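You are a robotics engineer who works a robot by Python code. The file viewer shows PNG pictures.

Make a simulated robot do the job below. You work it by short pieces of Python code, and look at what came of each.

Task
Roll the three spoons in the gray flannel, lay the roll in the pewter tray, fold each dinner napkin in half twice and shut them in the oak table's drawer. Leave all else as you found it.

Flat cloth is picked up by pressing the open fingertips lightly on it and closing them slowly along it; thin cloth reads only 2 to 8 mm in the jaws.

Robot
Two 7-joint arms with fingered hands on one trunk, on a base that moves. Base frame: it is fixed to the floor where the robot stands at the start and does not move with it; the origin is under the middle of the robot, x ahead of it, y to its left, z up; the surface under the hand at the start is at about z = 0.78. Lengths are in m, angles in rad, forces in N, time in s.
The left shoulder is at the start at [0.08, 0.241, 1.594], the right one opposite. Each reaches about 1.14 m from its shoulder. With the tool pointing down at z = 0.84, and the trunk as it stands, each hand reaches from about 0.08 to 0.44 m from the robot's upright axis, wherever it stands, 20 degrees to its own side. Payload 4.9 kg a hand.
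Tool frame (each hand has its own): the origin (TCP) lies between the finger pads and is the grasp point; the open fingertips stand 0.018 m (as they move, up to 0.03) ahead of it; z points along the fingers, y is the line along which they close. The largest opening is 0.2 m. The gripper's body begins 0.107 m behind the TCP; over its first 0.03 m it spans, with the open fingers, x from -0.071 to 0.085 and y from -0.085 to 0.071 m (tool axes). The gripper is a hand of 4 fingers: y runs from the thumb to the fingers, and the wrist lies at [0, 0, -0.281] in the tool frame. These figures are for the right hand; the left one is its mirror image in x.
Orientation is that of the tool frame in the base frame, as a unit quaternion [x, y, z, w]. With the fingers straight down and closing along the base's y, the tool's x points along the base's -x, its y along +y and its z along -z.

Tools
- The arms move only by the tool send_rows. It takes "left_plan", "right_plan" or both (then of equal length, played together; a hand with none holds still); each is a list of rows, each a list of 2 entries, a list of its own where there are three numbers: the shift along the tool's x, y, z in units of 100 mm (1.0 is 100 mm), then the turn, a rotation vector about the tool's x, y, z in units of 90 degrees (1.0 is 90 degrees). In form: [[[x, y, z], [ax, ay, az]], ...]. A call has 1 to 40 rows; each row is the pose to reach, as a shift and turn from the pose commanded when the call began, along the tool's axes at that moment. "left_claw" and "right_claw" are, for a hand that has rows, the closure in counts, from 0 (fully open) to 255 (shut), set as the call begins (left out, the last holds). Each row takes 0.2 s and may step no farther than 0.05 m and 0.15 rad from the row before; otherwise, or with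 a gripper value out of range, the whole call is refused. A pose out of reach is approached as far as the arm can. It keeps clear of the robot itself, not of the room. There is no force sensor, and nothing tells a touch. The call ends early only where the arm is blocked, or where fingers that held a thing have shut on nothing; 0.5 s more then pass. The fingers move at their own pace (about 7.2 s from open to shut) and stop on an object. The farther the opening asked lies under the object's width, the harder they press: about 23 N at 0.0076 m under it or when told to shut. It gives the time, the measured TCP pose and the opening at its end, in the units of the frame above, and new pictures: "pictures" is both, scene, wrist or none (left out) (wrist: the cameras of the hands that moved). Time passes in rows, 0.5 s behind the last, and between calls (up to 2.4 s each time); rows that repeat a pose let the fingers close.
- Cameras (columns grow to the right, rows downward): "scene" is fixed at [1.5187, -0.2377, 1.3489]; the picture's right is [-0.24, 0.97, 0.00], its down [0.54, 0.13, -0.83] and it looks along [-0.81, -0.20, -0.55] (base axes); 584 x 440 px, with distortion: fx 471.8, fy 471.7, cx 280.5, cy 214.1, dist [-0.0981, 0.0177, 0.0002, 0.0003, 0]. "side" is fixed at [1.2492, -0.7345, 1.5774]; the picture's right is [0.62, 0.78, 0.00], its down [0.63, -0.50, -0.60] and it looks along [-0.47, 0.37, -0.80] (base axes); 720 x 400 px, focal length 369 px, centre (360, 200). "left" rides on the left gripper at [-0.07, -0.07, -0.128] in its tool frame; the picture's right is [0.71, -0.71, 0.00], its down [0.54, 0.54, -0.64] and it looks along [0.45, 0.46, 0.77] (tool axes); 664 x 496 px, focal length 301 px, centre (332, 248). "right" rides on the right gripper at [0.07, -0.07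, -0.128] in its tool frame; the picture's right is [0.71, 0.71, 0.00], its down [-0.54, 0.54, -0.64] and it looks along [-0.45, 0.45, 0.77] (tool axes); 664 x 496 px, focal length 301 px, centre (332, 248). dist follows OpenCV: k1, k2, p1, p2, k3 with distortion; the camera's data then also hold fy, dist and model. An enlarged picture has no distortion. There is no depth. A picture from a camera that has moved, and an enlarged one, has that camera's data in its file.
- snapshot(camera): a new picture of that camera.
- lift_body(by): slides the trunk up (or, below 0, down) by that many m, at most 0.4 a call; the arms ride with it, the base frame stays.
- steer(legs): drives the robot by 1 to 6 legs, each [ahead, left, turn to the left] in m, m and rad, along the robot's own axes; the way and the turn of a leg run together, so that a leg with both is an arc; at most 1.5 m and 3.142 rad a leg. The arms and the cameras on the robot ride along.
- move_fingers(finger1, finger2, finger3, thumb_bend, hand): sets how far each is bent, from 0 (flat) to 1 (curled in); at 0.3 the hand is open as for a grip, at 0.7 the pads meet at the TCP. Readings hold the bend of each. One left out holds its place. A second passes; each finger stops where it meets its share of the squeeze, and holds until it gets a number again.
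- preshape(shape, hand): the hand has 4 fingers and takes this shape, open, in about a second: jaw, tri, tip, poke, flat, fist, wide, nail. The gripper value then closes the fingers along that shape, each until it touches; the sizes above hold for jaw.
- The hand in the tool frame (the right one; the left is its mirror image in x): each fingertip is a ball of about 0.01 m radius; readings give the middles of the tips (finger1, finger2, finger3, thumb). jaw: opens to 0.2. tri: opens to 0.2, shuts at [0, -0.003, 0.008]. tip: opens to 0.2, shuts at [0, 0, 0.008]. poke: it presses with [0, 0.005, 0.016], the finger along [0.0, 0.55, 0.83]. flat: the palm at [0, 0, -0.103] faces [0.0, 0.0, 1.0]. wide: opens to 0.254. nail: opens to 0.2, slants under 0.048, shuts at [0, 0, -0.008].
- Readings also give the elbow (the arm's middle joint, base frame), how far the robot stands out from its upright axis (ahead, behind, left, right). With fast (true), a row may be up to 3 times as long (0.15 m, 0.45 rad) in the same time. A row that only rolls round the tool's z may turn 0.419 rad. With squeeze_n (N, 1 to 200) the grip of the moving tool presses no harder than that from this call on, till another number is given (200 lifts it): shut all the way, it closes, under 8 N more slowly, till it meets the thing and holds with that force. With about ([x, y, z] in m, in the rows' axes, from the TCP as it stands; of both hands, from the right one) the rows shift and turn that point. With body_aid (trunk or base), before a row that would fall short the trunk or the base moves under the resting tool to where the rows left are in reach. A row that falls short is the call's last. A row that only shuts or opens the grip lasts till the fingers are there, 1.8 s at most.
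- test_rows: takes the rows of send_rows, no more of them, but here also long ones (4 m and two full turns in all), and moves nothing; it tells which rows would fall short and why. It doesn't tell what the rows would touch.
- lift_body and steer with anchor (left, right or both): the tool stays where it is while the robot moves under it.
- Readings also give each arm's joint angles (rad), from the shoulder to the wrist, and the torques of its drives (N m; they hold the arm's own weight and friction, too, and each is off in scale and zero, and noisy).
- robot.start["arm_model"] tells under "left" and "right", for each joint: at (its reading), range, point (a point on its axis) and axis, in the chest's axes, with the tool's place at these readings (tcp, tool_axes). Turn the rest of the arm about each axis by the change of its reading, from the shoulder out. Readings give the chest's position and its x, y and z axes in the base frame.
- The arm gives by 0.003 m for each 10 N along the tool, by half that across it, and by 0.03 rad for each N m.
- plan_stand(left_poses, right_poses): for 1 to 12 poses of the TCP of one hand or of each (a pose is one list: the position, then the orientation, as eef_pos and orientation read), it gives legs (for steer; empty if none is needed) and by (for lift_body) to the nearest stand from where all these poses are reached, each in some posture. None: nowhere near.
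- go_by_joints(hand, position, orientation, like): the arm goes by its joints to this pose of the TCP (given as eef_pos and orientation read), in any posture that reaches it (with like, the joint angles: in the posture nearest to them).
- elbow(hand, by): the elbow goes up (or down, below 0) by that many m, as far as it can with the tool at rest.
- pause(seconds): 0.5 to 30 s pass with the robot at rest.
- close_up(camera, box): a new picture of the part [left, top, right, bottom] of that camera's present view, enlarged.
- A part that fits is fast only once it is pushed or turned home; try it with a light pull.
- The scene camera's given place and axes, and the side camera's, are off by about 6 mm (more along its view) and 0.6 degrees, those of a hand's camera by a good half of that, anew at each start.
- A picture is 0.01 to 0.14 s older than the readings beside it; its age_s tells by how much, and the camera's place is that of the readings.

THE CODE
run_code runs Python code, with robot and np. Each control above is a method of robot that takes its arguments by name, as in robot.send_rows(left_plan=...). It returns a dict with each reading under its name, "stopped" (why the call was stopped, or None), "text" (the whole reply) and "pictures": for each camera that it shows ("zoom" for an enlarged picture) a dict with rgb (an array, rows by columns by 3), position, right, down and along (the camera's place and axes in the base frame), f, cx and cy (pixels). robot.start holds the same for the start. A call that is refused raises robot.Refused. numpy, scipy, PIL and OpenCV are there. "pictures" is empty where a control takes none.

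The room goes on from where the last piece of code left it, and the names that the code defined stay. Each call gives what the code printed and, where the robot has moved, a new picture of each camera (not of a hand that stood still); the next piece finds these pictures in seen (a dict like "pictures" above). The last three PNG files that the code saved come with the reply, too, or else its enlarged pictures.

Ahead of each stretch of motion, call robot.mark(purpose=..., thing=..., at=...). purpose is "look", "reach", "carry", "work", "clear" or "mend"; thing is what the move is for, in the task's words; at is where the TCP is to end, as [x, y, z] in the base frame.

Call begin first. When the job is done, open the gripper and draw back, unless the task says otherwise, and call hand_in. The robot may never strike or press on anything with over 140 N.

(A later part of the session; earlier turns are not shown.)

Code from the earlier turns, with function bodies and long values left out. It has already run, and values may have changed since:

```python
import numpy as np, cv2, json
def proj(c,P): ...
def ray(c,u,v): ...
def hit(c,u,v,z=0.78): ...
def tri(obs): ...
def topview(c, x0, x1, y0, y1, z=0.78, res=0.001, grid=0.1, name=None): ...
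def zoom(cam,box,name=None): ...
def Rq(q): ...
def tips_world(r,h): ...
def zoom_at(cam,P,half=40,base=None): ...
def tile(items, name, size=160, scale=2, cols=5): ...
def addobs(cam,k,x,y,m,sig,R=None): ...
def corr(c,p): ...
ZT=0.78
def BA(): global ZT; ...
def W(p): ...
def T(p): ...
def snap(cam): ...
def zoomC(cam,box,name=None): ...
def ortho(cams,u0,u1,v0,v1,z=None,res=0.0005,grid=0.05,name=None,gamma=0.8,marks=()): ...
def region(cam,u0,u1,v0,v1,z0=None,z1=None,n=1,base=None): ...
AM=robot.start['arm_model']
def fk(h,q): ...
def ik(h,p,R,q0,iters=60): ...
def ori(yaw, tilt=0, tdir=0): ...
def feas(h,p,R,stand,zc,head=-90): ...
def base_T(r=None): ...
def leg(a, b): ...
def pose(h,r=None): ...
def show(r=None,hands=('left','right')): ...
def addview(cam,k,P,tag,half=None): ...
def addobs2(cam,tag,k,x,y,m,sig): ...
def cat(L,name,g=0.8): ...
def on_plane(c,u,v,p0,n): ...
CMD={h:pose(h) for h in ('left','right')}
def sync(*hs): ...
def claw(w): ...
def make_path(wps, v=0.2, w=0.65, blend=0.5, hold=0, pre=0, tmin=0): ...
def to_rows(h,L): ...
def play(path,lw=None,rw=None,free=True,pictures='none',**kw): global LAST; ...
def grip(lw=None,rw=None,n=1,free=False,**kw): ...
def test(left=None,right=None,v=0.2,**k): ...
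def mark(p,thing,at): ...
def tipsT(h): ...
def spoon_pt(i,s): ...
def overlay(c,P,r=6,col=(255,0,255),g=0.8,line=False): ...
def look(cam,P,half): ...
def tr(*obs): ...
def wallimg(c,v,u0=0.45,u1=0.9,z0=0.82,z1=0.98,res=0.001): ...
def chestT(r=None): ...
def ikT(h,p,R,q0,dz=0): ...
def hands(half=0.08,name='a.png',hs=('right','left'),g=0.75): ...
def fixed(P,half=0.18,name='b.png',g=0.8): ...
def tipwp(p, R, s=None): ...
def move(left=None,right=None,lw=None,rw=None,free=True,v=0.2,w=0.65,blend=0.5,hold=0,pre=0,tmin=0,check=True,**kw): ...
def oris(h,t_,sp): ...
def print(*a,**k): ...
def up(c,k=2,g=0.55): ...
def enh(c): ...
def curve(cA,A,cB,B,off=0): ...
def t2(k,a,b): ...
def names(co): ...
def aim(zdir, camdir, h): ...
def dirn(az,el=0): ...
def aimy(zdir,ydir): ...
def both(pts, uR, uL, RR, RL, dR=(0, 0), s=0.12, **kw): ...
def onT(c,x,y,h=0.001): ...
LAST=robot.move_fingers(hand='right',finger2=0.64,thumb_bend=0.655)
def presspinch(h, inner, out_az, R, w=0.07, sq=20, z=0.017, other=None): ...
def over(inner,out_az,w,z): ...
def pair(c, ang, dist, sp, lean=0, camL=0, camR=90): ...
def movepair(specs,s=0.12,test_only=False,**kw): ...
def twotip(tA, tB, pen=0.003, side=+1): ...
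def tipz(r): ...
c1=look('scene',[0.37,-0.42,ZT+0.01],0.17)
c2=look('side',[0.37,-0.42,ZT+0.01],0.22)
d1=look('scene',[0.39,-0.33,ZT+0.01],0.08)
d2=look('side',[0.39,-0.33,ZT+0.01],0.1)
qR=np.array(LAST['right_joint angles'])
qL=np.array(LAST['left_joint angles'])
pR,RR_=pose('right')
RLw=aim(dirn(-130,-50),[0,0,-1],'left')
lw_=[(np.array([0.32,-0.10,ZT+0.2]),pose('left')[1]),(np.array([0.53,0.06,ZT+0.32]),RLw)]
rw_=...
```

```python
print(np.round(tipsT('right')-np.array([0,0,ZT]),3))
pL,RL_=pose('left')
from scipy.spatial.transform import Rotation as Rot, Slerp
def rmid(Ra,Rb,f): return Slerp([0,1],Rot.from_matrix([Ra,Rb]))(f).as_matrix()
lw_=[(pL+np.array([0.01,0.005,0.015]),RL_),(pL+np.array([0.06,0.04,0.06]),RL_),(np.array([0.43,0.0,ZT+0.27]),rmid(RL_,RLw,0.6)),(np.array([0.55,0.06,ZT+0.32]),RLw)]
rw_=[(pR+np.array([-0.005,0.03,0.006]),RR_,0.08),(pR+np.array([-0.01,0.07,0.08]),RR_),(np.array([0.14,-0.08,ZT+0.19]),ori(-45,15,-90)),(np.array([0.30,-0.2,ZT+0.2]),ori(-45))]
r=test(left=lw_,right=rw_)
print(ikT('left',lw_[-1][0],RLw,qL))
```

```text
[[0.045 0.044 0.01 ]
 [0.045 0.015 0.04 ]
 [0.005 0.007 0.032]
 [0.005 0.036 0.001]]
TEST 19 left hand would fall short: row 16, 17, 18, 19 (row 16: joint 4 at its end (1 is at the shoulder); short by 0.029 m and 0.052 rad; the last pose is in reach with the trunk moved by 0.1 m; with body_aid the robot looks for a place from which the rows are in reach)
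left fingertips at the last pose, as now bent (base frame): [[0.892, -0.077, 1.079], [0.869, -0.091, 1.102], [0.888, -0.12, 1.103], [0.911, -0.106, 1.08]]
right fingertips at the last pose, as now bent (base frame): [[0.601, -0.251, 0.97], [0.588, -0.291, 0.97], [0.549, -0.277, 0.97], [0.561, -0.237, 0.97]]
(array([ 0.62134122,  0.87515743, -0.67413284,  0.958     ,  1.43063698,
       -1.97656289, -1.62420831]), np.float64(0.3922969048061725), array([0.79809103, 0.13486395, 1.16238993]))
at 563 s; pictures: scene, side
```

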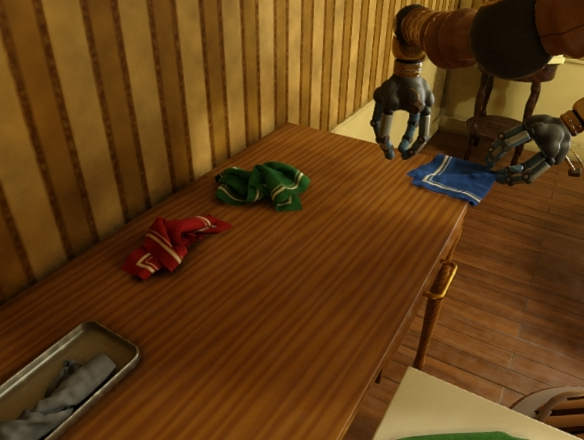

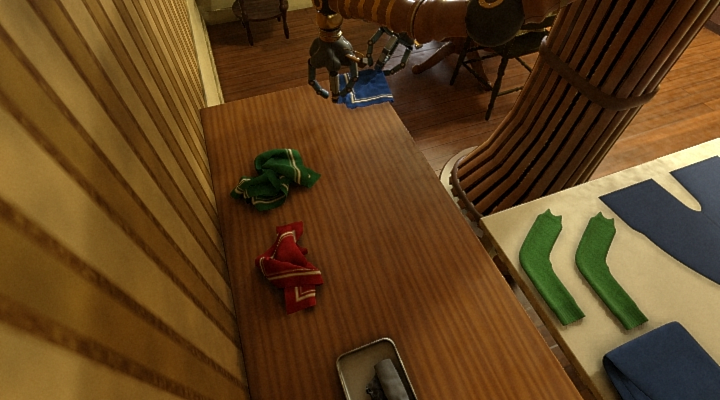

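```python
RLw=aim(dirn(-128,-45),[0,0,-1],'left')
lw_=[(pL+np.array([0.01,0.005,0.015]),RL_),(pL+np.array([0.06,0.03,0.05]),RL_),(np.array([0.44,-0.07,ZT+0.2]),rmid(RL_,RLw,0.6)),(np.array([0.57,-0.04,ZT+0.22]),RLw)]
rw_=[(pR+np.array([-0.005,0.03,0.006]),RR_,0.08),(pR+np.array([-0.01,0.07,0.08]),RR_),(np.array([0.16,-0.10,ZT+0.19]),ori(-45,15,-90)),(np.array([0.40,-0.285,ZT+0.17]),ori(-45))]
r=test(left=lw_,right=rw_)
if 'every row' in r['text']:
    mark('reach','green dinner napkin',[0.415,-0.313,ZT+0.07])
    move(left=lw_,right=rw_,lw=0.05,rw=0.04)
    LAST=robot.lift_body(by=-0.10); sync(); show()
    c1=look('scene',[0.1,-0.06,ZT+0.01],0.13); c2=look('side',[0.1,-0.06,ZT+0.01],0.15)
    cat([c1['rgb'],c2['rgb']],'a.png',0.6)
    c3=snap('right')
    ortho([c3],0.3,0.52,-0.44,-0.24,z=ZT+0.001,res=0.0004,name='b.png',gamma=0.6,marks=[(0.401,-0.326),(0.429,-0.328)])
```

```text
TEST 21 every row is in reach
left fingertips at the last pose, as now bent (base frame): [[0.877, -0.179, 0.979], [0.856, -0.193, 1.004], [0.876, -0.222, 1.004], [0.897, -0.208, 0.979]]
right fingertips at the last pose, as now bent (base frame): [[0.669, -0.363, 0.94], [0.656, -0.403, 0.94], [0.617, -0.389, 0.94], [0.629, -0.349, 0.94]]
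rows 21 err mm/deg {'left': ([0.3, 0.4, -1.2], np.float64(0.3)), 'right': ([-0.3, -0.7, -1.6], np.float64(0.3))} w {'left': 0.049, 'right': 0.04}
t 570.6 stopped None base [ 0.366  0.522 -1.567] chest z 1.323
left [ 0.5699 -0.0392  0.8983] y [-0.86  0.04  0.5 ] z [-0.44 -0.56 -0.7 ] w 0.049 jaw q [ 1.68  0.86 -1.98  2.37  0.74 -1.04 -0.71] elb [0.94 0.44 1.02]
right [ 0.399  -0.2847  0.8483] y [ 0.71 -0.71 -0.  ] z [-0.  0. -1.] w 0.04 jaw q [ 0.13  1.39 -1.74  0.99  1.5  -1.33  0.11] elb [0.11 0.   1.23]
a.png [(443, 584), (400, 720)]
at 571 s; pictures: scene, right, left, side, a.png, b.png
```

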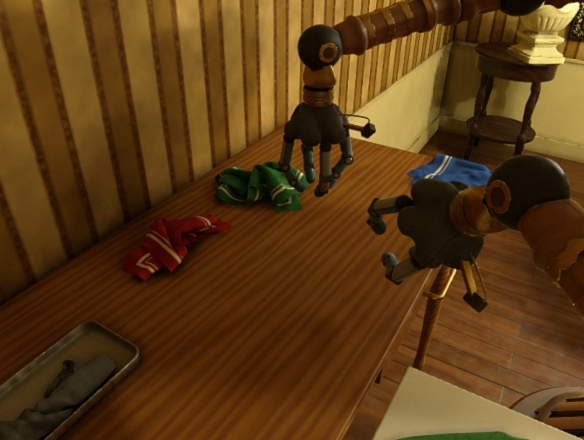

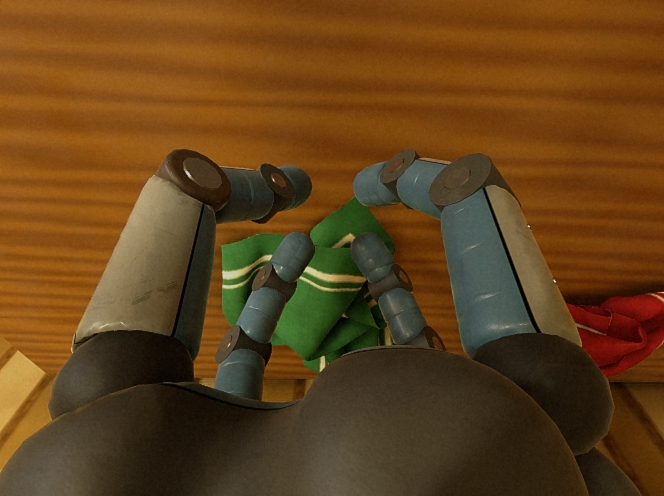

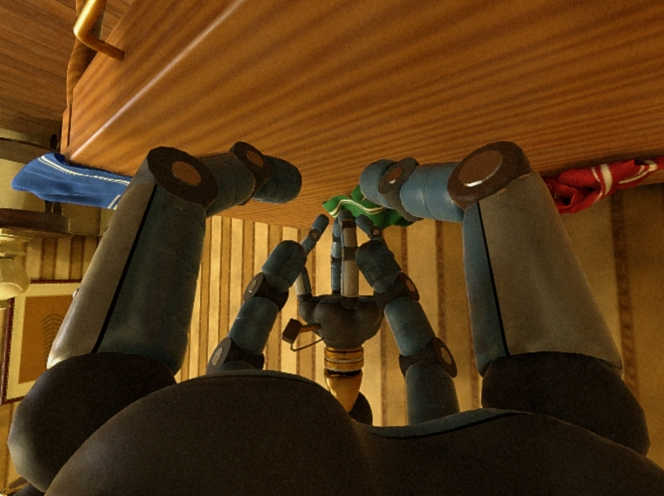

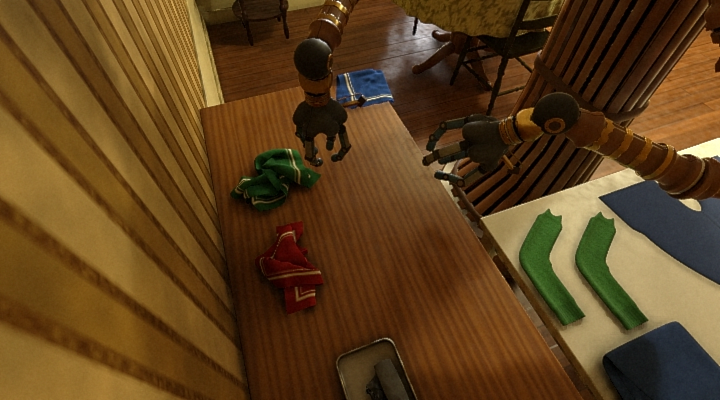

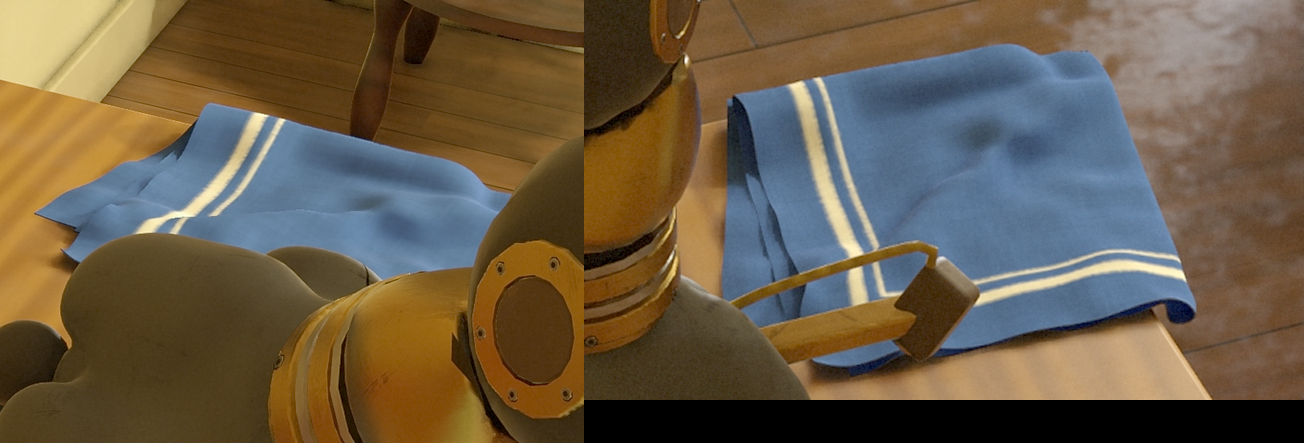

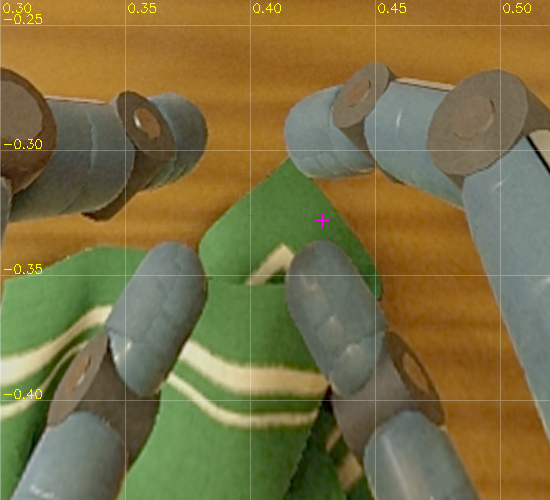

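```python
R0=ori(-45)
p0=np.array([0.415,-0.312,ZT+0.0175])
mark('work','green dinner napkin',p0+np.array([-0.01,0.10,0]))
move(right=[(p0+np.array([0,0.006,0.02]),R0,0.12),(p0,R0,0.04)],rw=0.02,free=False,hold=1)
move(right=[(p0+np.array([-0.01,0.10,0]),R0)],v=0.09,free=False)
show()
c3=snap('right'); c2=look('side',[0.39,-0.33,ZT],0.2);c1=look('scene',[0.39,-0.33,ZT],0.17)
cat([c1['rgb'],c2['rgb']],'a.png',0.6)
ortho([c3],0.28,0.52,-0.38,-0.16,z=ZT+0.001,res=0.0004,name='b.png',gamma=0.6)
```

```text
rows 8 err mm/deg {'right': ([0.8, -0.3, 2.6], np.float64(0.1))} w {'right': 0.0198}
rows 9 err mm/deg {'right': ([1.5, -1.4, 3.7], np.float64(0.4))} w {'right': 0.0195}
t 574.9 stopped None base [ 0.366  0.522 -1.567] chest z 1.3243
left [ 0.57   -0.0392  0.8977] y [-0.86  0.04  0.5 ] z [-0.44 -0.56 -0.7 ] w 0.049 jaw q [ 1.68  0.86 -1.98  2.37  0.74 -1.03 -0.71] elb [0.94 0.45 1.02]
right [ 0.4065 -0.2134  0.8004] y [ 0.71 -0.71  0.  ] z [-0.   -0.01 -1.  ] w 0.0195 jaw q [ 0.22  1.33 -1.8   1.25  1.4  -1.27  0.3 ] elb [0.08 0.01 1.21]
a.png [(443, 584), (400, 720)]
at 575 s; pictures: scene, right, side, a.png, b.png
```

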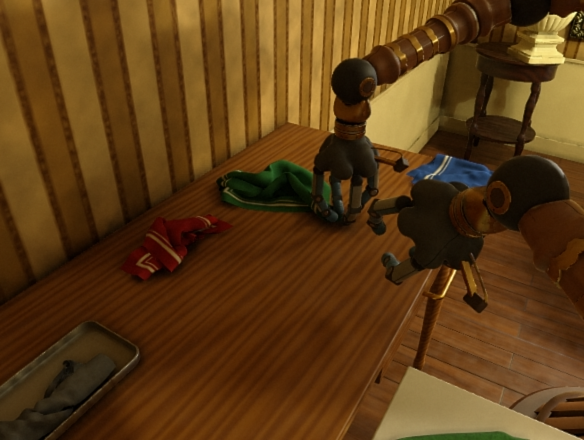

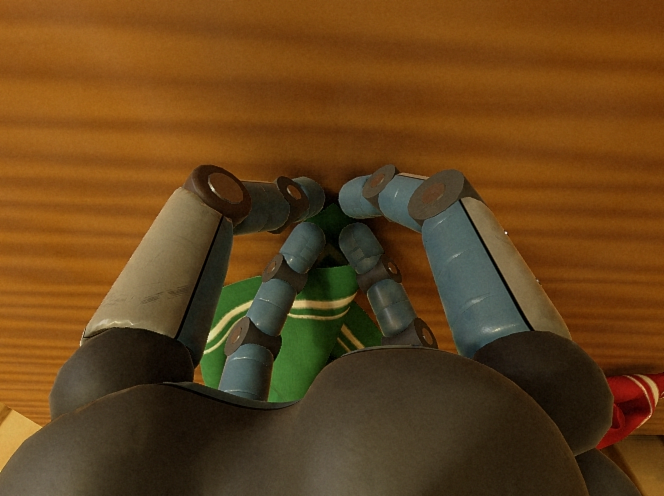

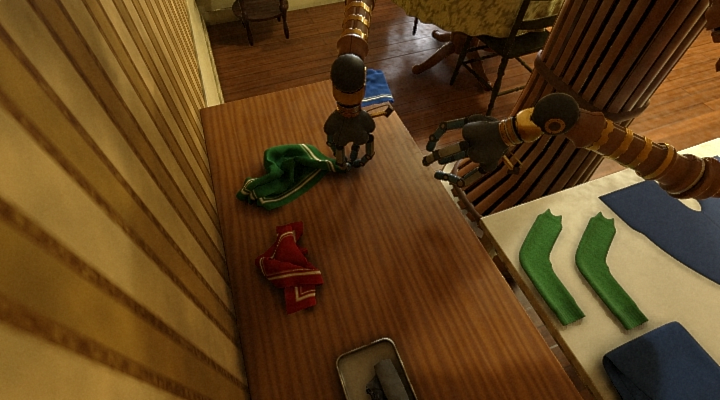

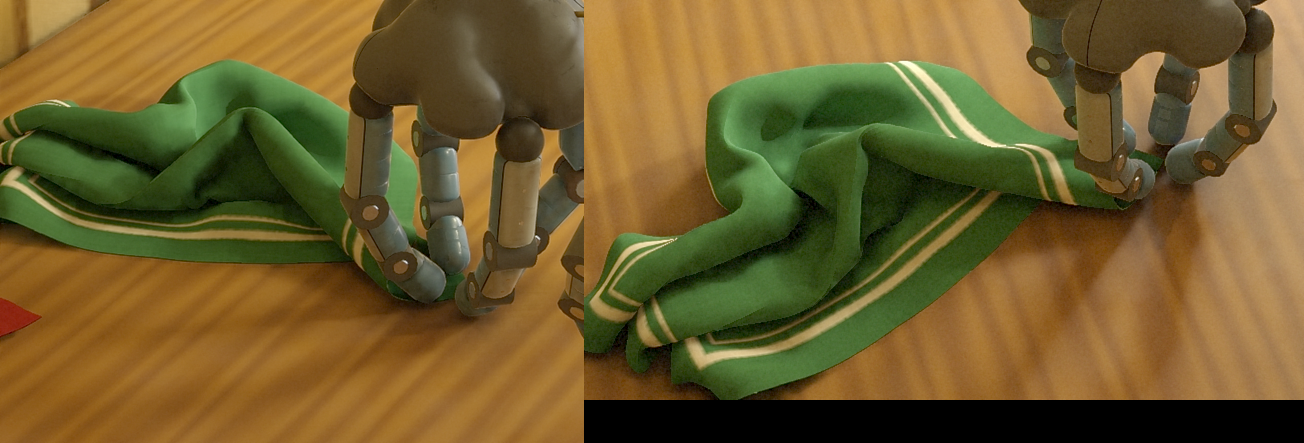

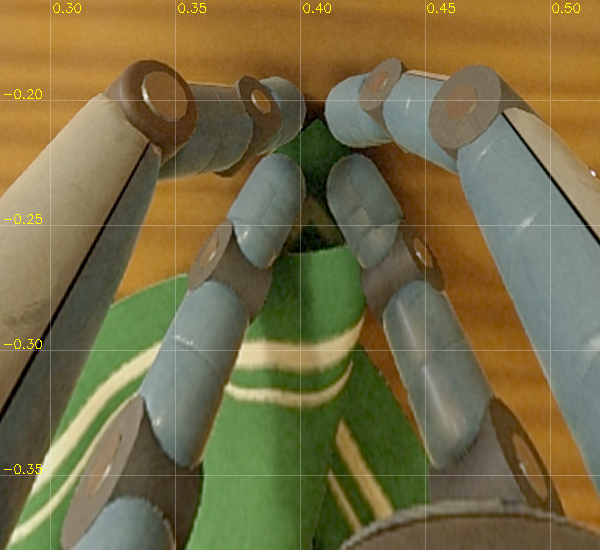

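```python
p1=CMD['right'][0].copy() if False else None
pc=np.array([0.405,-0.212,ZT+0.0175])
mark('work','green dinner napkin',[0.41,0.012,ZT+0.0175])
wps=[(pc+np.array([0,-0.002,0.011]),R0,0.05),(pc+np.array([-0.003,-0.022,0.011]),R0,0.05),(pc+np.array([-0.003,-0.022,0.001]),R0,0.04)]
move(right=wps,free=False,blend=0.3)
move(right=[(np.array([0.415,-0.10,ZT+0.0185]),R0)],v=0.11,free=False)
show()
c3=snap('right'); c2=look('side',[0.4,-0.2,ZT],0.22);c1=look('scene',[0.4,-0.2,ZT],0.18)
cat([c1['rgb'],c2['rgb']],'a.png',0.6)
ortho([c3],0.28,0.52,-0.26,-0.04,z=ZT+0.001,res=0.0004,name='b.png',gamma=0.6)
```

```text
rows 6 err mm/deg {'right': ([0.1, -0.8, 1.7], np.float64(0.2))} w {'right': 0.0208}
rows 9 err mm/deg {'right': ([0.9, -1.4, 2.0], np.float64(0.3))} w {'right': 0.0205}
t 578.6 stopped None base [ 0.366  0.522 -1.567] chest z 1.3232
left [ 0.5699 -0.0393  0.8977] y [-0.86  0.04  0.5 ] z [-0.44 -0.56 -0.7 ] w 0.049 jaw q [ 1.68  0.86 -1.98  2.37  0.75 -1.03 -0.71] elb [0.94 0.44 1.02]
right [ 0.4159 -0.1014  0.7997] y [ 0.71 -0.71  0.  ] z [-0.   -0.01 -1.  ] w 0.0205 jaw q [ 0.3   1.34 -1.87  1.61  1.31 -1.29  0.6 ] elb [0.04 0.02 1.21]
a.png [(443, 584), (400, 720)]
at 579 s; pictures: scene, right, side, a.png, b.png
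```

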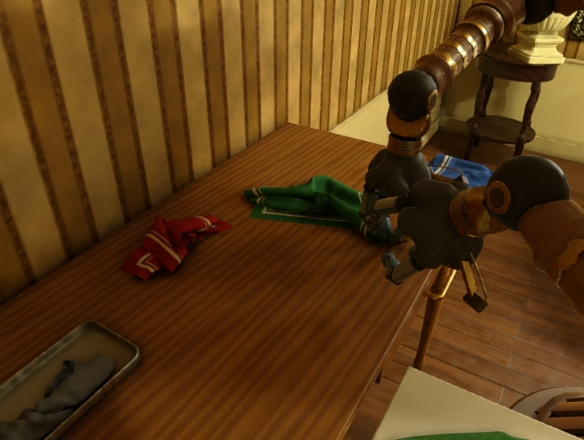

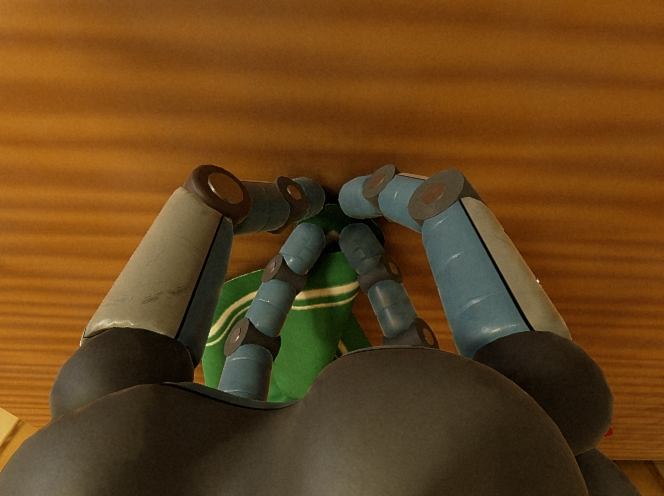

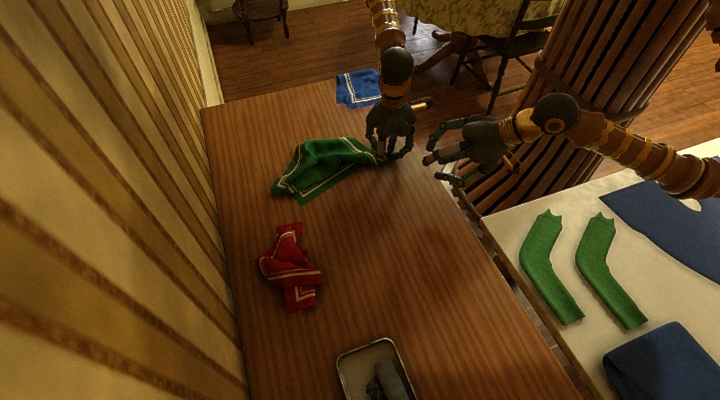

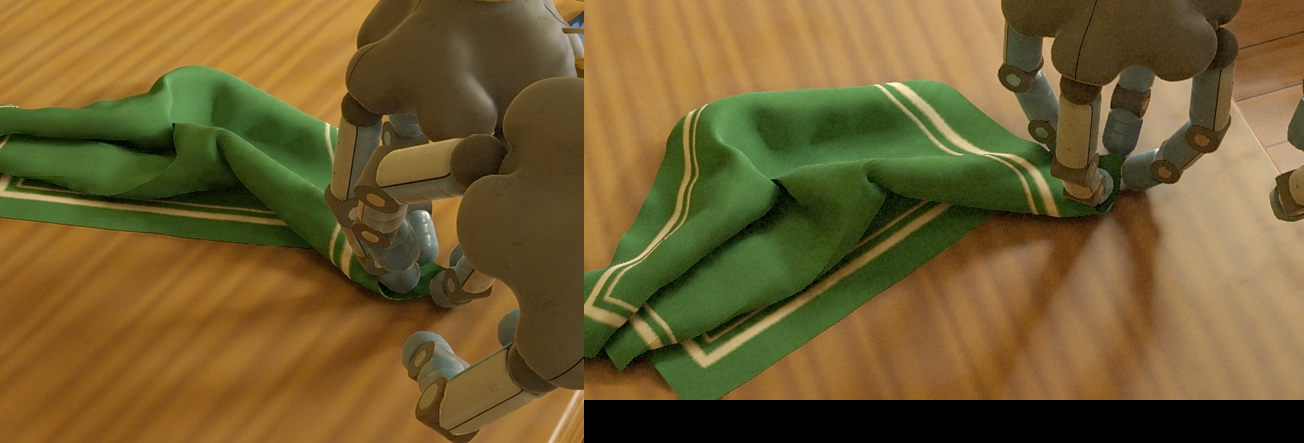

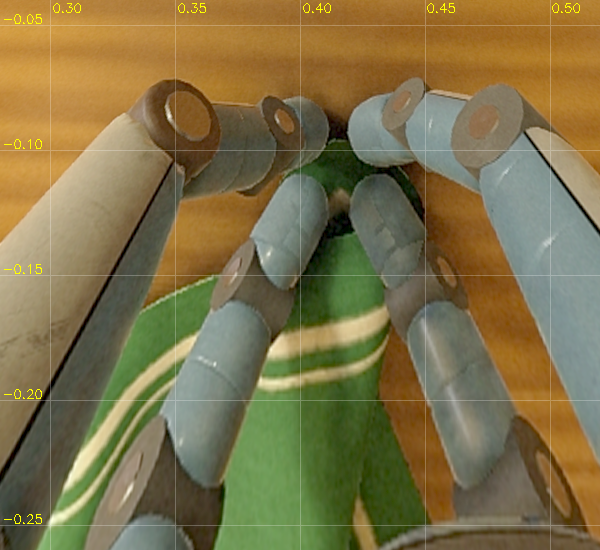

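```python
c3=look('right',[0.417,-0.11,ZT],0.04); c2=look('side',[0.417,-0.11,ZT],0.06);c1=look('scene',[0.417,-0.11,ZT],0.05); c4=look('left',[0.417,-0.11,ZT],0.05)
cat([c1['rgb'],c2['rgb']],'a.png',0.5)
cat([c3['rgb'],c4['rgb']],'b.png',0.5)
```

```text
a.png [(443, 584), (400, 720)]
b.png [(496, 664), (496, 664)]
at 579 s; pictures: a.png, b.png
```

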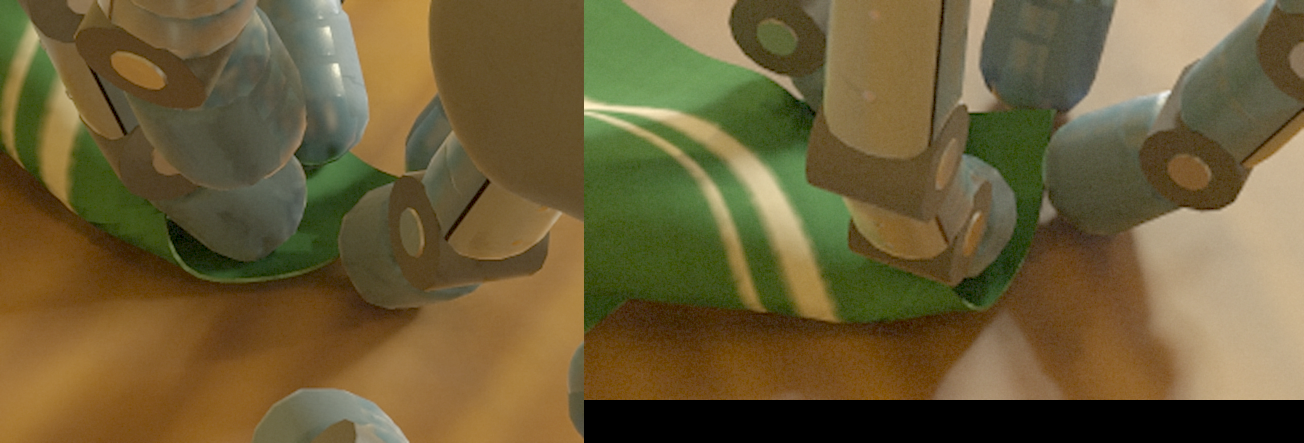

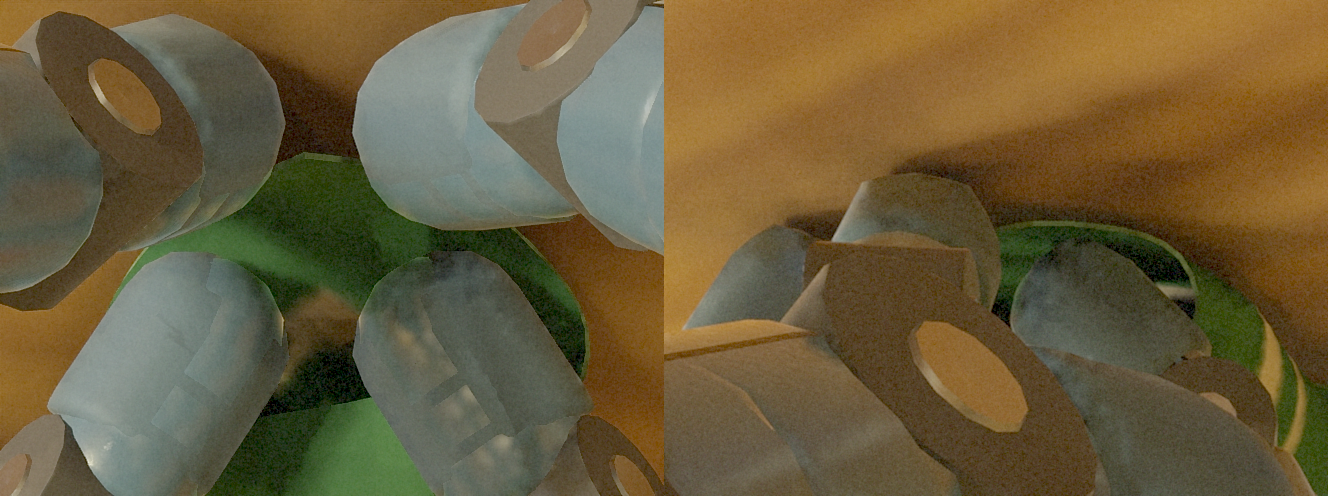

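```python
RLw2=aim(dirn(-128,-25),[0,0,-1],'left')
pe=np.array([0.425,0.017,ZT+0.0185])
lw_=[(np.array([0.63,-0.09,ZT+0.15]),RLw2)]
r=test(left=lw_,right=[(pe,R0)])
if 'every row' in r['text']:
    move(left=lw_,right=[(pe,R0)],v=0.1,free=False)
    move(right=[(pe+np.array([0,0.004,0.025]),R0,0.06),(pe+np.array([-0.01,0.04,0.05]),ori(-45,20,-80))],rw=0.045)
    show()
    c3=look('right',[0.425,0.01,ZT],0.07); c2=look('side',[0.425,0.01,ZT],0.08);c1=look('scene',[0.425,0.01,ZT],0.06); c4=look('left',[0.425,0.01,ZT],0.06)
    cat([c1['rgb'],c2['rgb']],'a.png',0.5)
    cat([c3['rgb'],c4['rgb']],'b.png',0.5)
```

```text
TEST 6 every row is in reach
left fingertips at the last pose, as now bent (base frame): [[0.911, -0.242, 0.903], [0.893, -0.254, 0.947], [0.921, -0.295, 0.948], [0.938, -0.283, 0.903]]
right fingertips at the last pose, as now bent (base frame): [[0.779, -0.089, 0.788], [0.771, -0.114, 0.788], [0.745, -0.106, 0.788], [0.753, -0.08, 0.788]]
rows 9 err mm/deg {'left': ([0.1, -0.1, -0.9], np.float64(0.3)), 'right': ([0.5, -1.1, 2.2], np.float64(0.3))} w {'left': 0.049, 'right': 0.0201}
rows 8 err mm/deg {'right': ([0.9, -0.5, -2.1], np.float64(0.1))} w {'right': 0.0456}
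t 583.5 stopped None base [ 0.366  0.522 -1.567] chest z 1.3228
left [ 0.6301 -0.0903  0.9283] y [-0.74  0.2   0.64] z [-0.56 -0.71 -0.43] w 0.049 jaw q [ 1.72  1.09 -2.05  2.2   1.02 -0.38 -0.91] elb [1.   0.47 1.1 ]
right [0.4159 0.0565 0.8456] y [ 0.7  -0.66  0.28] z [ 0.06 -0.34 -0.94] w 0.0456 jaw q [ 0.34  1.37 -2.02  2.24  0.78 -1.46  1.28] elb [0.02 0.02 1.22]
a.png [(443, 584), (400, 720)]
b.png [(496, 664), (496, 664)]
at 584 s; pictures: scene, right, left, side, a.png, b.png
```

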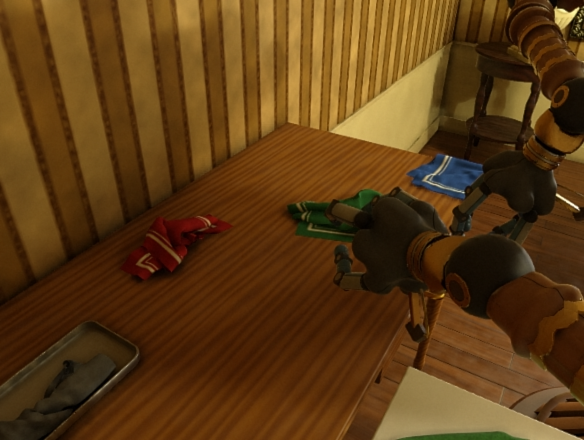

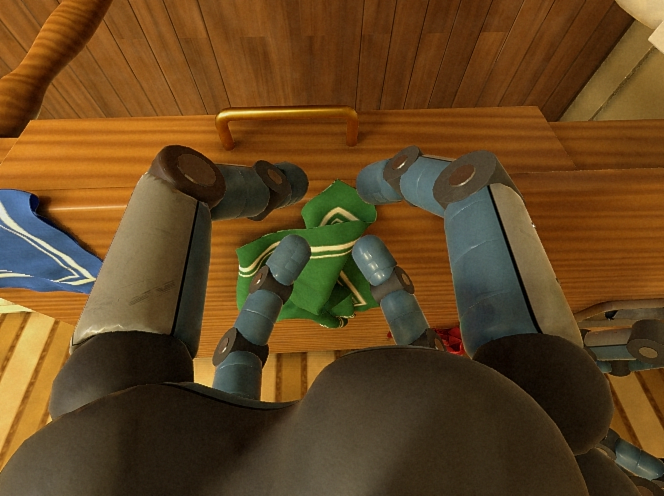

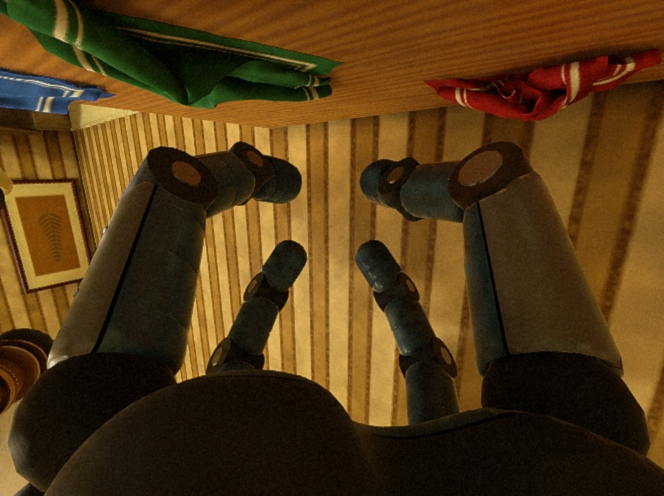

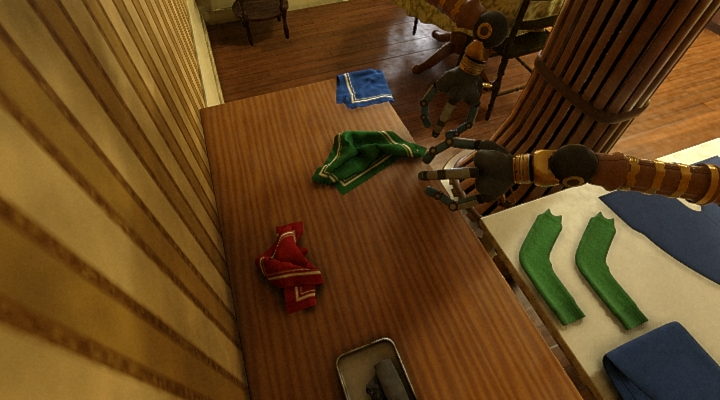

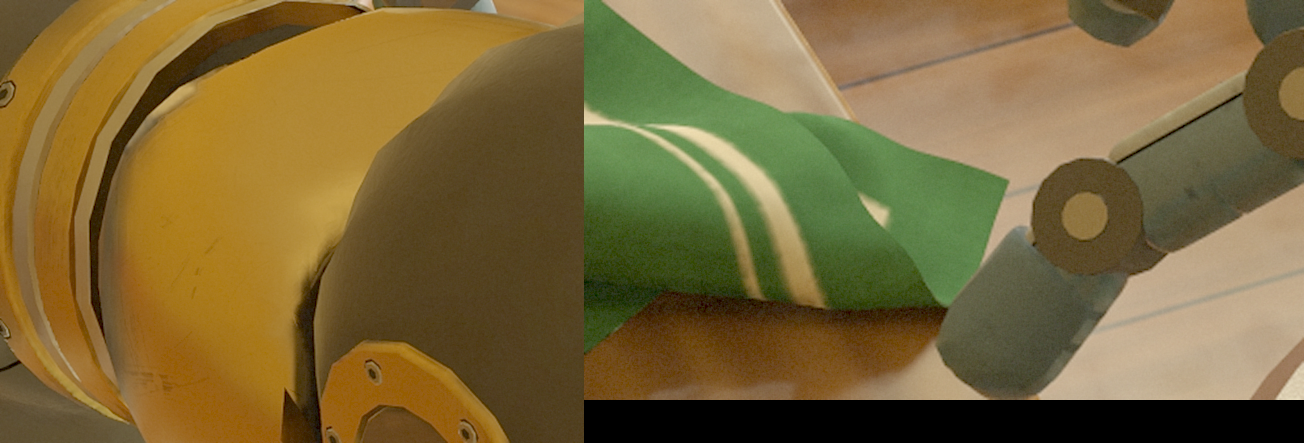

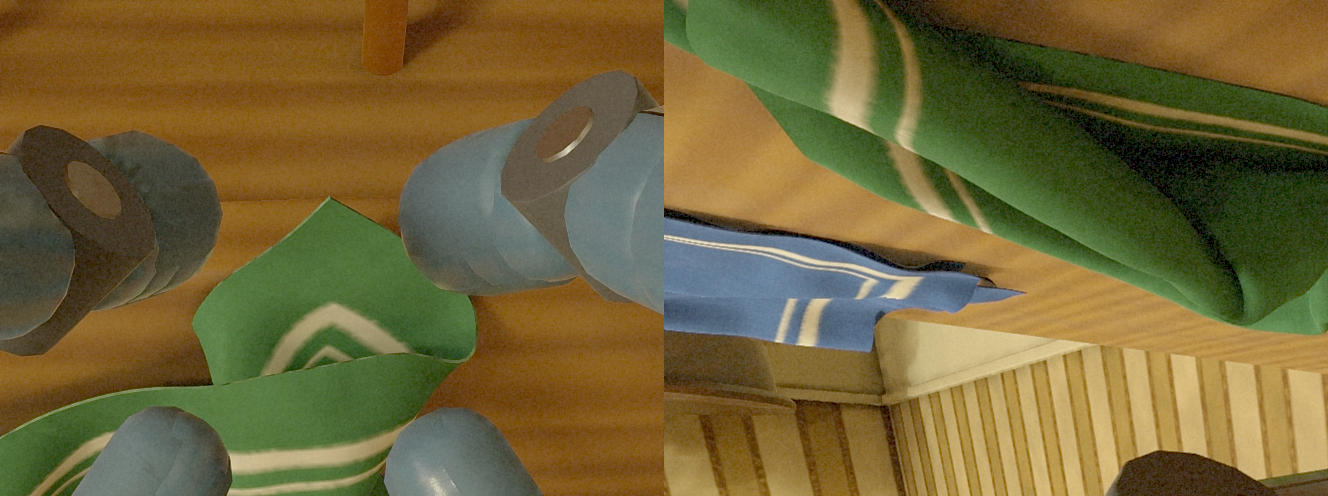

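```python
A_=tr((c2,1007-584,180),(c3,330,197))
V_=tr((c2,889-584,213),(c3,334,302))
qR=np.array(LAST['right_joint angles'])
for az,el in [(-75,-25),(-70,-30),(-65,-35),(-60,-25)]:
    R=aim(dirn(az,el),[0,0,-1],'right')
    p=np.array([0.425,0.02,ZT+0.006])
    q,e,elb=ikT('right',p,R,qR); print(az,el,np.round(q,2),round(e,4),np.round(elb,2))
    r=test(right=[(p-R[:,2]*0.05,R),(p,R)])
```

```text
[ 4.238e-01  2.540e-02 -3.000e-04] err 0.3
[ 0.4256 -0.005   0.0023] err 0.1
-75 -25 [ 0.3   1.09 -2.44  2.07 -0.36 -1.71  1.29] 0.0003 [0.04 0.07 1.09]
TEST 11 every row is in reach
right fingertips at the last pose, as now bent (base frame): [[0.785, -0.093, 0.762], [0.784, -0.112, 0.803], [0.738, -0.11, 0.804], [0.739, -0.091, 0.762]]
-70 -30 [ 0.18  1.27 -2.51  2.13 -0.2  -1.63  1.45] 0.0 [0.08 0.03 1.16]
TEST 10 every row is in reach
right fingertips at the last pose, as now bent (base frame): [[0.784, -0.089, 0.762], [0.785, -0.112, 0.801], [0.739, -0.114, 0.802], [0.739, -0.091, 0.762]]
-65 -35 [ 0.26  1.31 -2.49  2.16 -0.18 -1.48  1.36] 0.0 [0.05 0.03 1.18]
TEST 10 every row is in reach
right fingertips at the last pose, as now bent (base frame): [[0.784, -0.085, 0.763], [0.787, -0.111, 0.8], [0.741, -0.117, 0.8], [0.739, -0.091, 0.763]]
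-60 -25 [ 0.68  1.   -2.47  2.11 -0.62 -1.25  0.97] 0.0002 [-0.08  0.15  1.06]
TEST 11 every row is in reach
right fingertips at the last pose, as now bent (base frame): [[0.783, -0.087, 0.762], [0.788, -0.106, 0.803], [0.743, -0.116, 0.804], [0.739, -0.097, 0.762]]
at 584 s; pictures: scene, side
```

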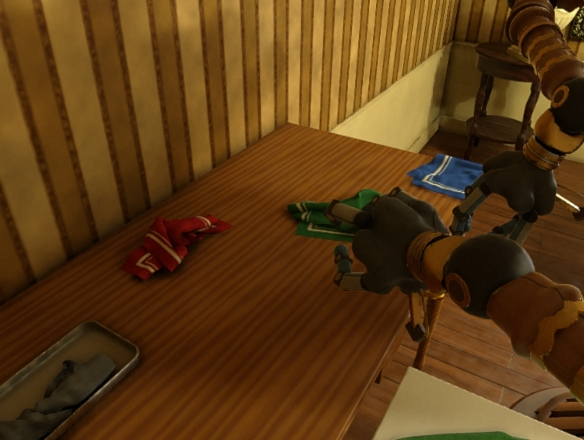

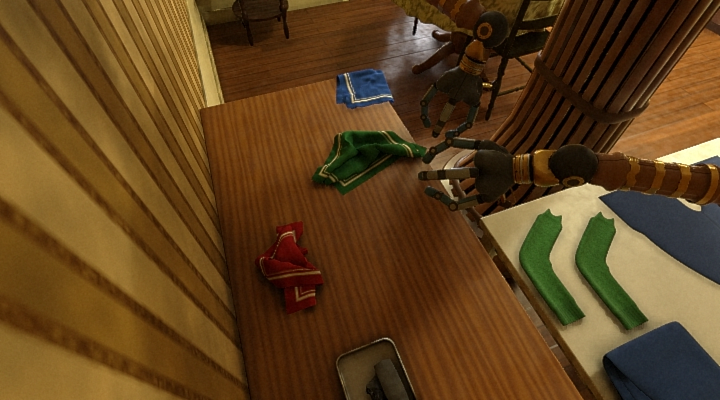

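```python
print(LAST['right_bend'])
mark('reach','green dinner napkin',[0.424,0.02,ZT])
LAST=robot.move_fingers(hand='right',thumb_bend=0.69,finger2=0.54,finger1=0.57,finger3=0.57); sync()
def tipsTool(h):
    p,R=pose(h); return (tipsT(h)-p)@R
tt=tipsTool('right'); print(np.round(tt,4))
Rp=aimy(dirn(-78,-25),[0,0,1])
def thumbat(P,R,h='right'): return np.array([P[0],P[1],ZT+P[2]])-R@tipsTool(h)[3]
wps=[(thumbat([0.418,0.065,0.0],Rp),Rp),(thumbat([0.422,0.036,-0.015],Rp),Rp,0.08)]
r=test(right=wps); print(ikT('right',wps[-1][0],Rp,qR))
```

```text
[0.61, 0.61, 0.61, 0.61]
[[ 0.0454 -0.0002  0.0081]
 [-0.0003  0.0494  0.0083]
 [-0.0453 -0.0004  0.0084]
 [-0.0002 -0.0124  0.0076]]
TEST 12 every row is in reach
right fingertips at the last pose, as now bent (base frame): [[0.808, -0.089, 0.776], [0.762, -0.104, 0.82], [0.719, -0.079, 0.776], [0.764, -0.079, 0.765]]
(array([ 0.36945158,  0.97672215, -2.41949232,  2.06288064, -0.44061168,
       -1.7434772 ,  1.98358126]), np.float64(1.7978828744757718e-05), array([0.02816152, 0.10396243, 1.04776965]))
at 585 s; pictures: scene, right, side
```

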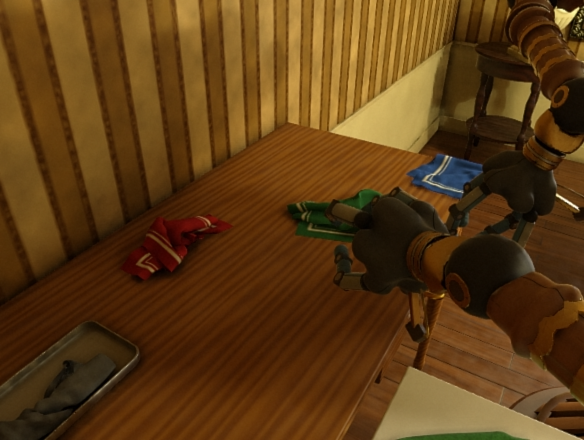

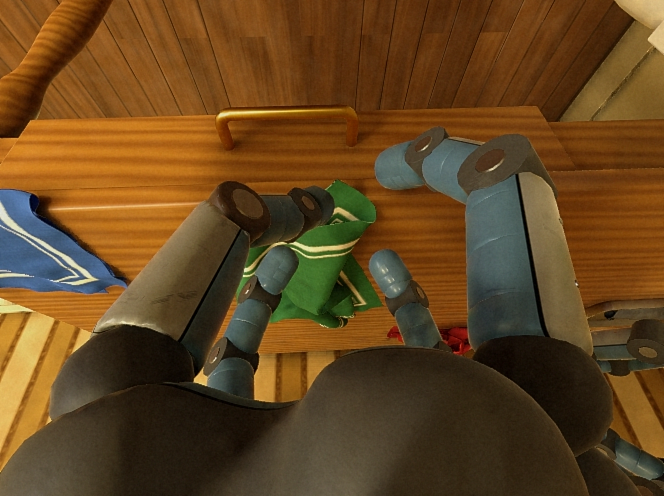

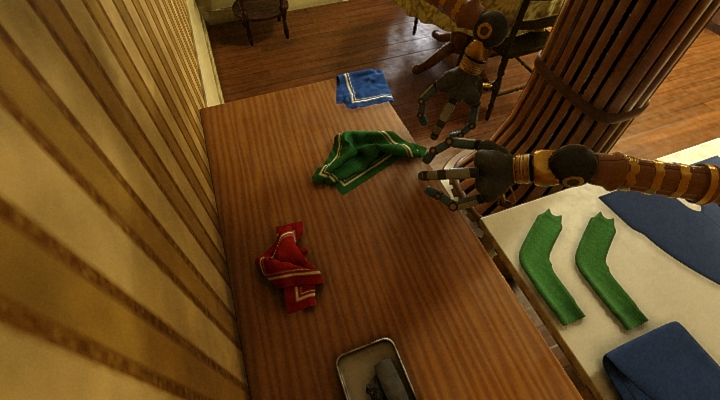

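```python
tt=tipsTool('right')
def clear_edge(P):  # distance of a tip ball to the table top block
    v=P[1];h=P[2]-ZT
    dv=max(v,0);dh=max(h,0,-0.026-h)
    return np.hypot(dv,dh)-0.01
for az,el in [(-90,-25),(-88,-30),(-90,-15),(-85,-35)]:
    Rp=aimy(dirn(az,el),[0,0,1])
    pts=[[0.42,0.06,0.0],[0.424,0.034,-0.015],[0.4245,0.0165,-0.012],[0.4245,0.0135,-0.003],[0.4245,0.009,0.005],[0.4245,0.004,0.0105]]
    wps=[(thumbat(P,Rp),Rp) for P in pts]
    print(az,el,[np.round([clear_edge(p+R@t)*1000 for t in tt]).tolist() for p,R in wps[2:]])
    r=test(right=wps); q,e,elb=ikT('right',wps[-1][0],Rp,qR); print(np.round(q,2),e,np.round(elb,2))
```

```text
-90 -25 [[1.0, 34.0, 1.0, 7.0], [1.0, 43.0, 1.0, 3.0], [6.0, 51.0, 6.0, 0.0], [11.0, 56.0, 11.0, 1.0]]
TEST 13 every row is in reach
right fingertips at the last pose, as now bent (base frame): [[0.798, -0.129, 0.801], [0.749, -0.134, 0.846], [0.712, -0.101, 0.801], [0.756, -0.11, 0.79]]
[ 0.25  0.99 -2.27  2.01 -0.26 -1.91  2.05] 0.00022578023302507582 [0.07 0.09 1.06]
-88 -30 [[2.0, 31.0, -2.0, 7.0], [1.0, 40.0, -1.0, 3.0], [6.0, 48.0, 5.0, 0.0], [11.0, 54.0, 10.0, 1.0]]
TEST 13 every row is in reach
right fingertips at the last pose, as now bent (base frame): [[0.798, -0.128, 0.801], [0.748, -0.139, 0.843], [0.712, -0.103, 0.801], [0.756, -0.11, 0.79]]
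[ 0.29  1.02 -2.25  2.06 -0.18 -1.84  2.02] 5.456669178139588e-05 [0.06 0.08 1.07]
-90 -15 [[3.0, 38.0, 3.0, 7.0], [3.0, 47.0, 3.0, 4.0], [7.0, 55.0, 7.0, 0.0], [12.0, 60.0, 12.0, 1.0]]
TEST 14 every row is in reach
right fingertips at the last pose, as now bent (base frame): [[0.798, -0.127, 0.802], [0.752, -0.125, 0.849], [0.713, -0.099, 0.802], [0.756, -0.11, 0.79]]
[ 0.37  0.8  -2.28  1.92 -0.63 -1.88  1.88] 1.3721602656156275e-05 [0.05 0.15 0.99]
-85 -35 [[3.0, 28.0, -5.0, 7.0], [2.0, 37.0, -3.0, 3.0], [6.0, 45.0, 4.0, 0.0], [10.0, 51.0, 10.0, 1.0]]
TEST 12 every row is in reach
right fingertips at the last pose, as now bent (base frame): [[0.799, -0.127, 0.8], [0.749, -0.144, 0.84], [0.711, -0.106, 0.8], [0.756, -0.11, 0.79]]
[ 0.34  1.05 -2.23  2.1  -0.11 -1.75  1.96] 1.055338999095501e-05 [0.04 0.08 1.08]
at 585 s; pictures: scene, side
```

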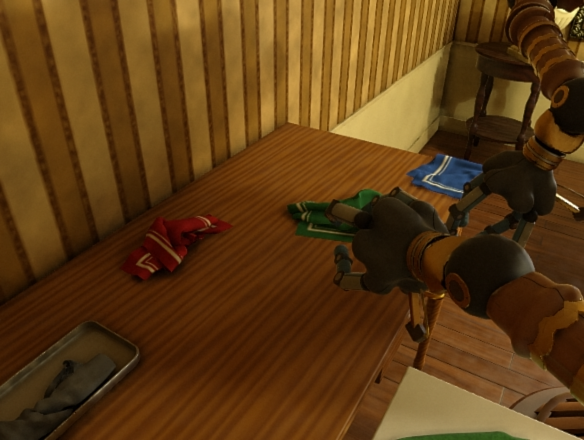

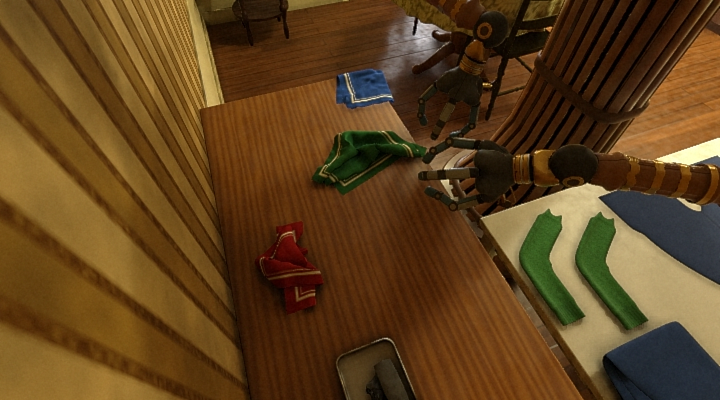

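```python
Rp=aimy(dirn(-90,-25),[0,0,1])
pts=[[0.42,0.062,0.0],[0.424,0.036,-0.016],[0.4245,0.0165,-0.013],[0.4245,0.0138,-0.003],[0.4245,0.0095,0.0055],[0.4245,0.004,0.011]]
sp_=[0.15,0.07,0.04,0.03,0.03,0.03]
move(right=[(thumbat(P,Rp),Rp,s) for P,s in zip(pts,sp_)],blend=0.3,free=False)
show(); print(np.round(tipsT('right')-[0,0,ZT],4))
c3=look('right',[0.425,0.01,ZT+0.02],0.06); c2=look('side',[0.425,0.01,ZT+0.02],0.07)
cat([c2['rgb'],c3['rgb']],'a.png',0.5)
```

```text
rows 20 err mm/deg {'right': ([0.8, 1.9, 0.6], np.float64(0.4))} w {'right': 0.0316}
t 589.9 stopped None base [ 0.366  0.522 -1.567] chest z 1.323
left [ 0.6301 -0.0904  0.9282] y [-0.74  0.2   0.64] z [-0.56 -0.71 -0.43] w 0.049 jaw q [ 1.72  1.09 -2.05  2.2   1.02 -0.38 -0.91] elb [1.   0.47 1.1 ]
right [0.4255 0.0076 0.8052] y [ 0.01 -0.42  0.91] z [-0.   -0.91 -0.42] w 0.0316 fingers q [ 0.44  0.8  -2.22  2.02 -0.48 -1.83  1.79] elb [0.03 0.15 0.99]
[[ 4.709e-01  4.000e-04  2.210e-02]
 [ 4.259e-01 -2.110e-02  6.800e-02]
 [ 3.802e-01  0.000e+00  2.240e-02]
 [ 4.253e-01  5.700e-03  1.260e-02]]
a.png [(400, 720), (496, 664)]
at 590 s; pictures: scene, right, side, a.png
```

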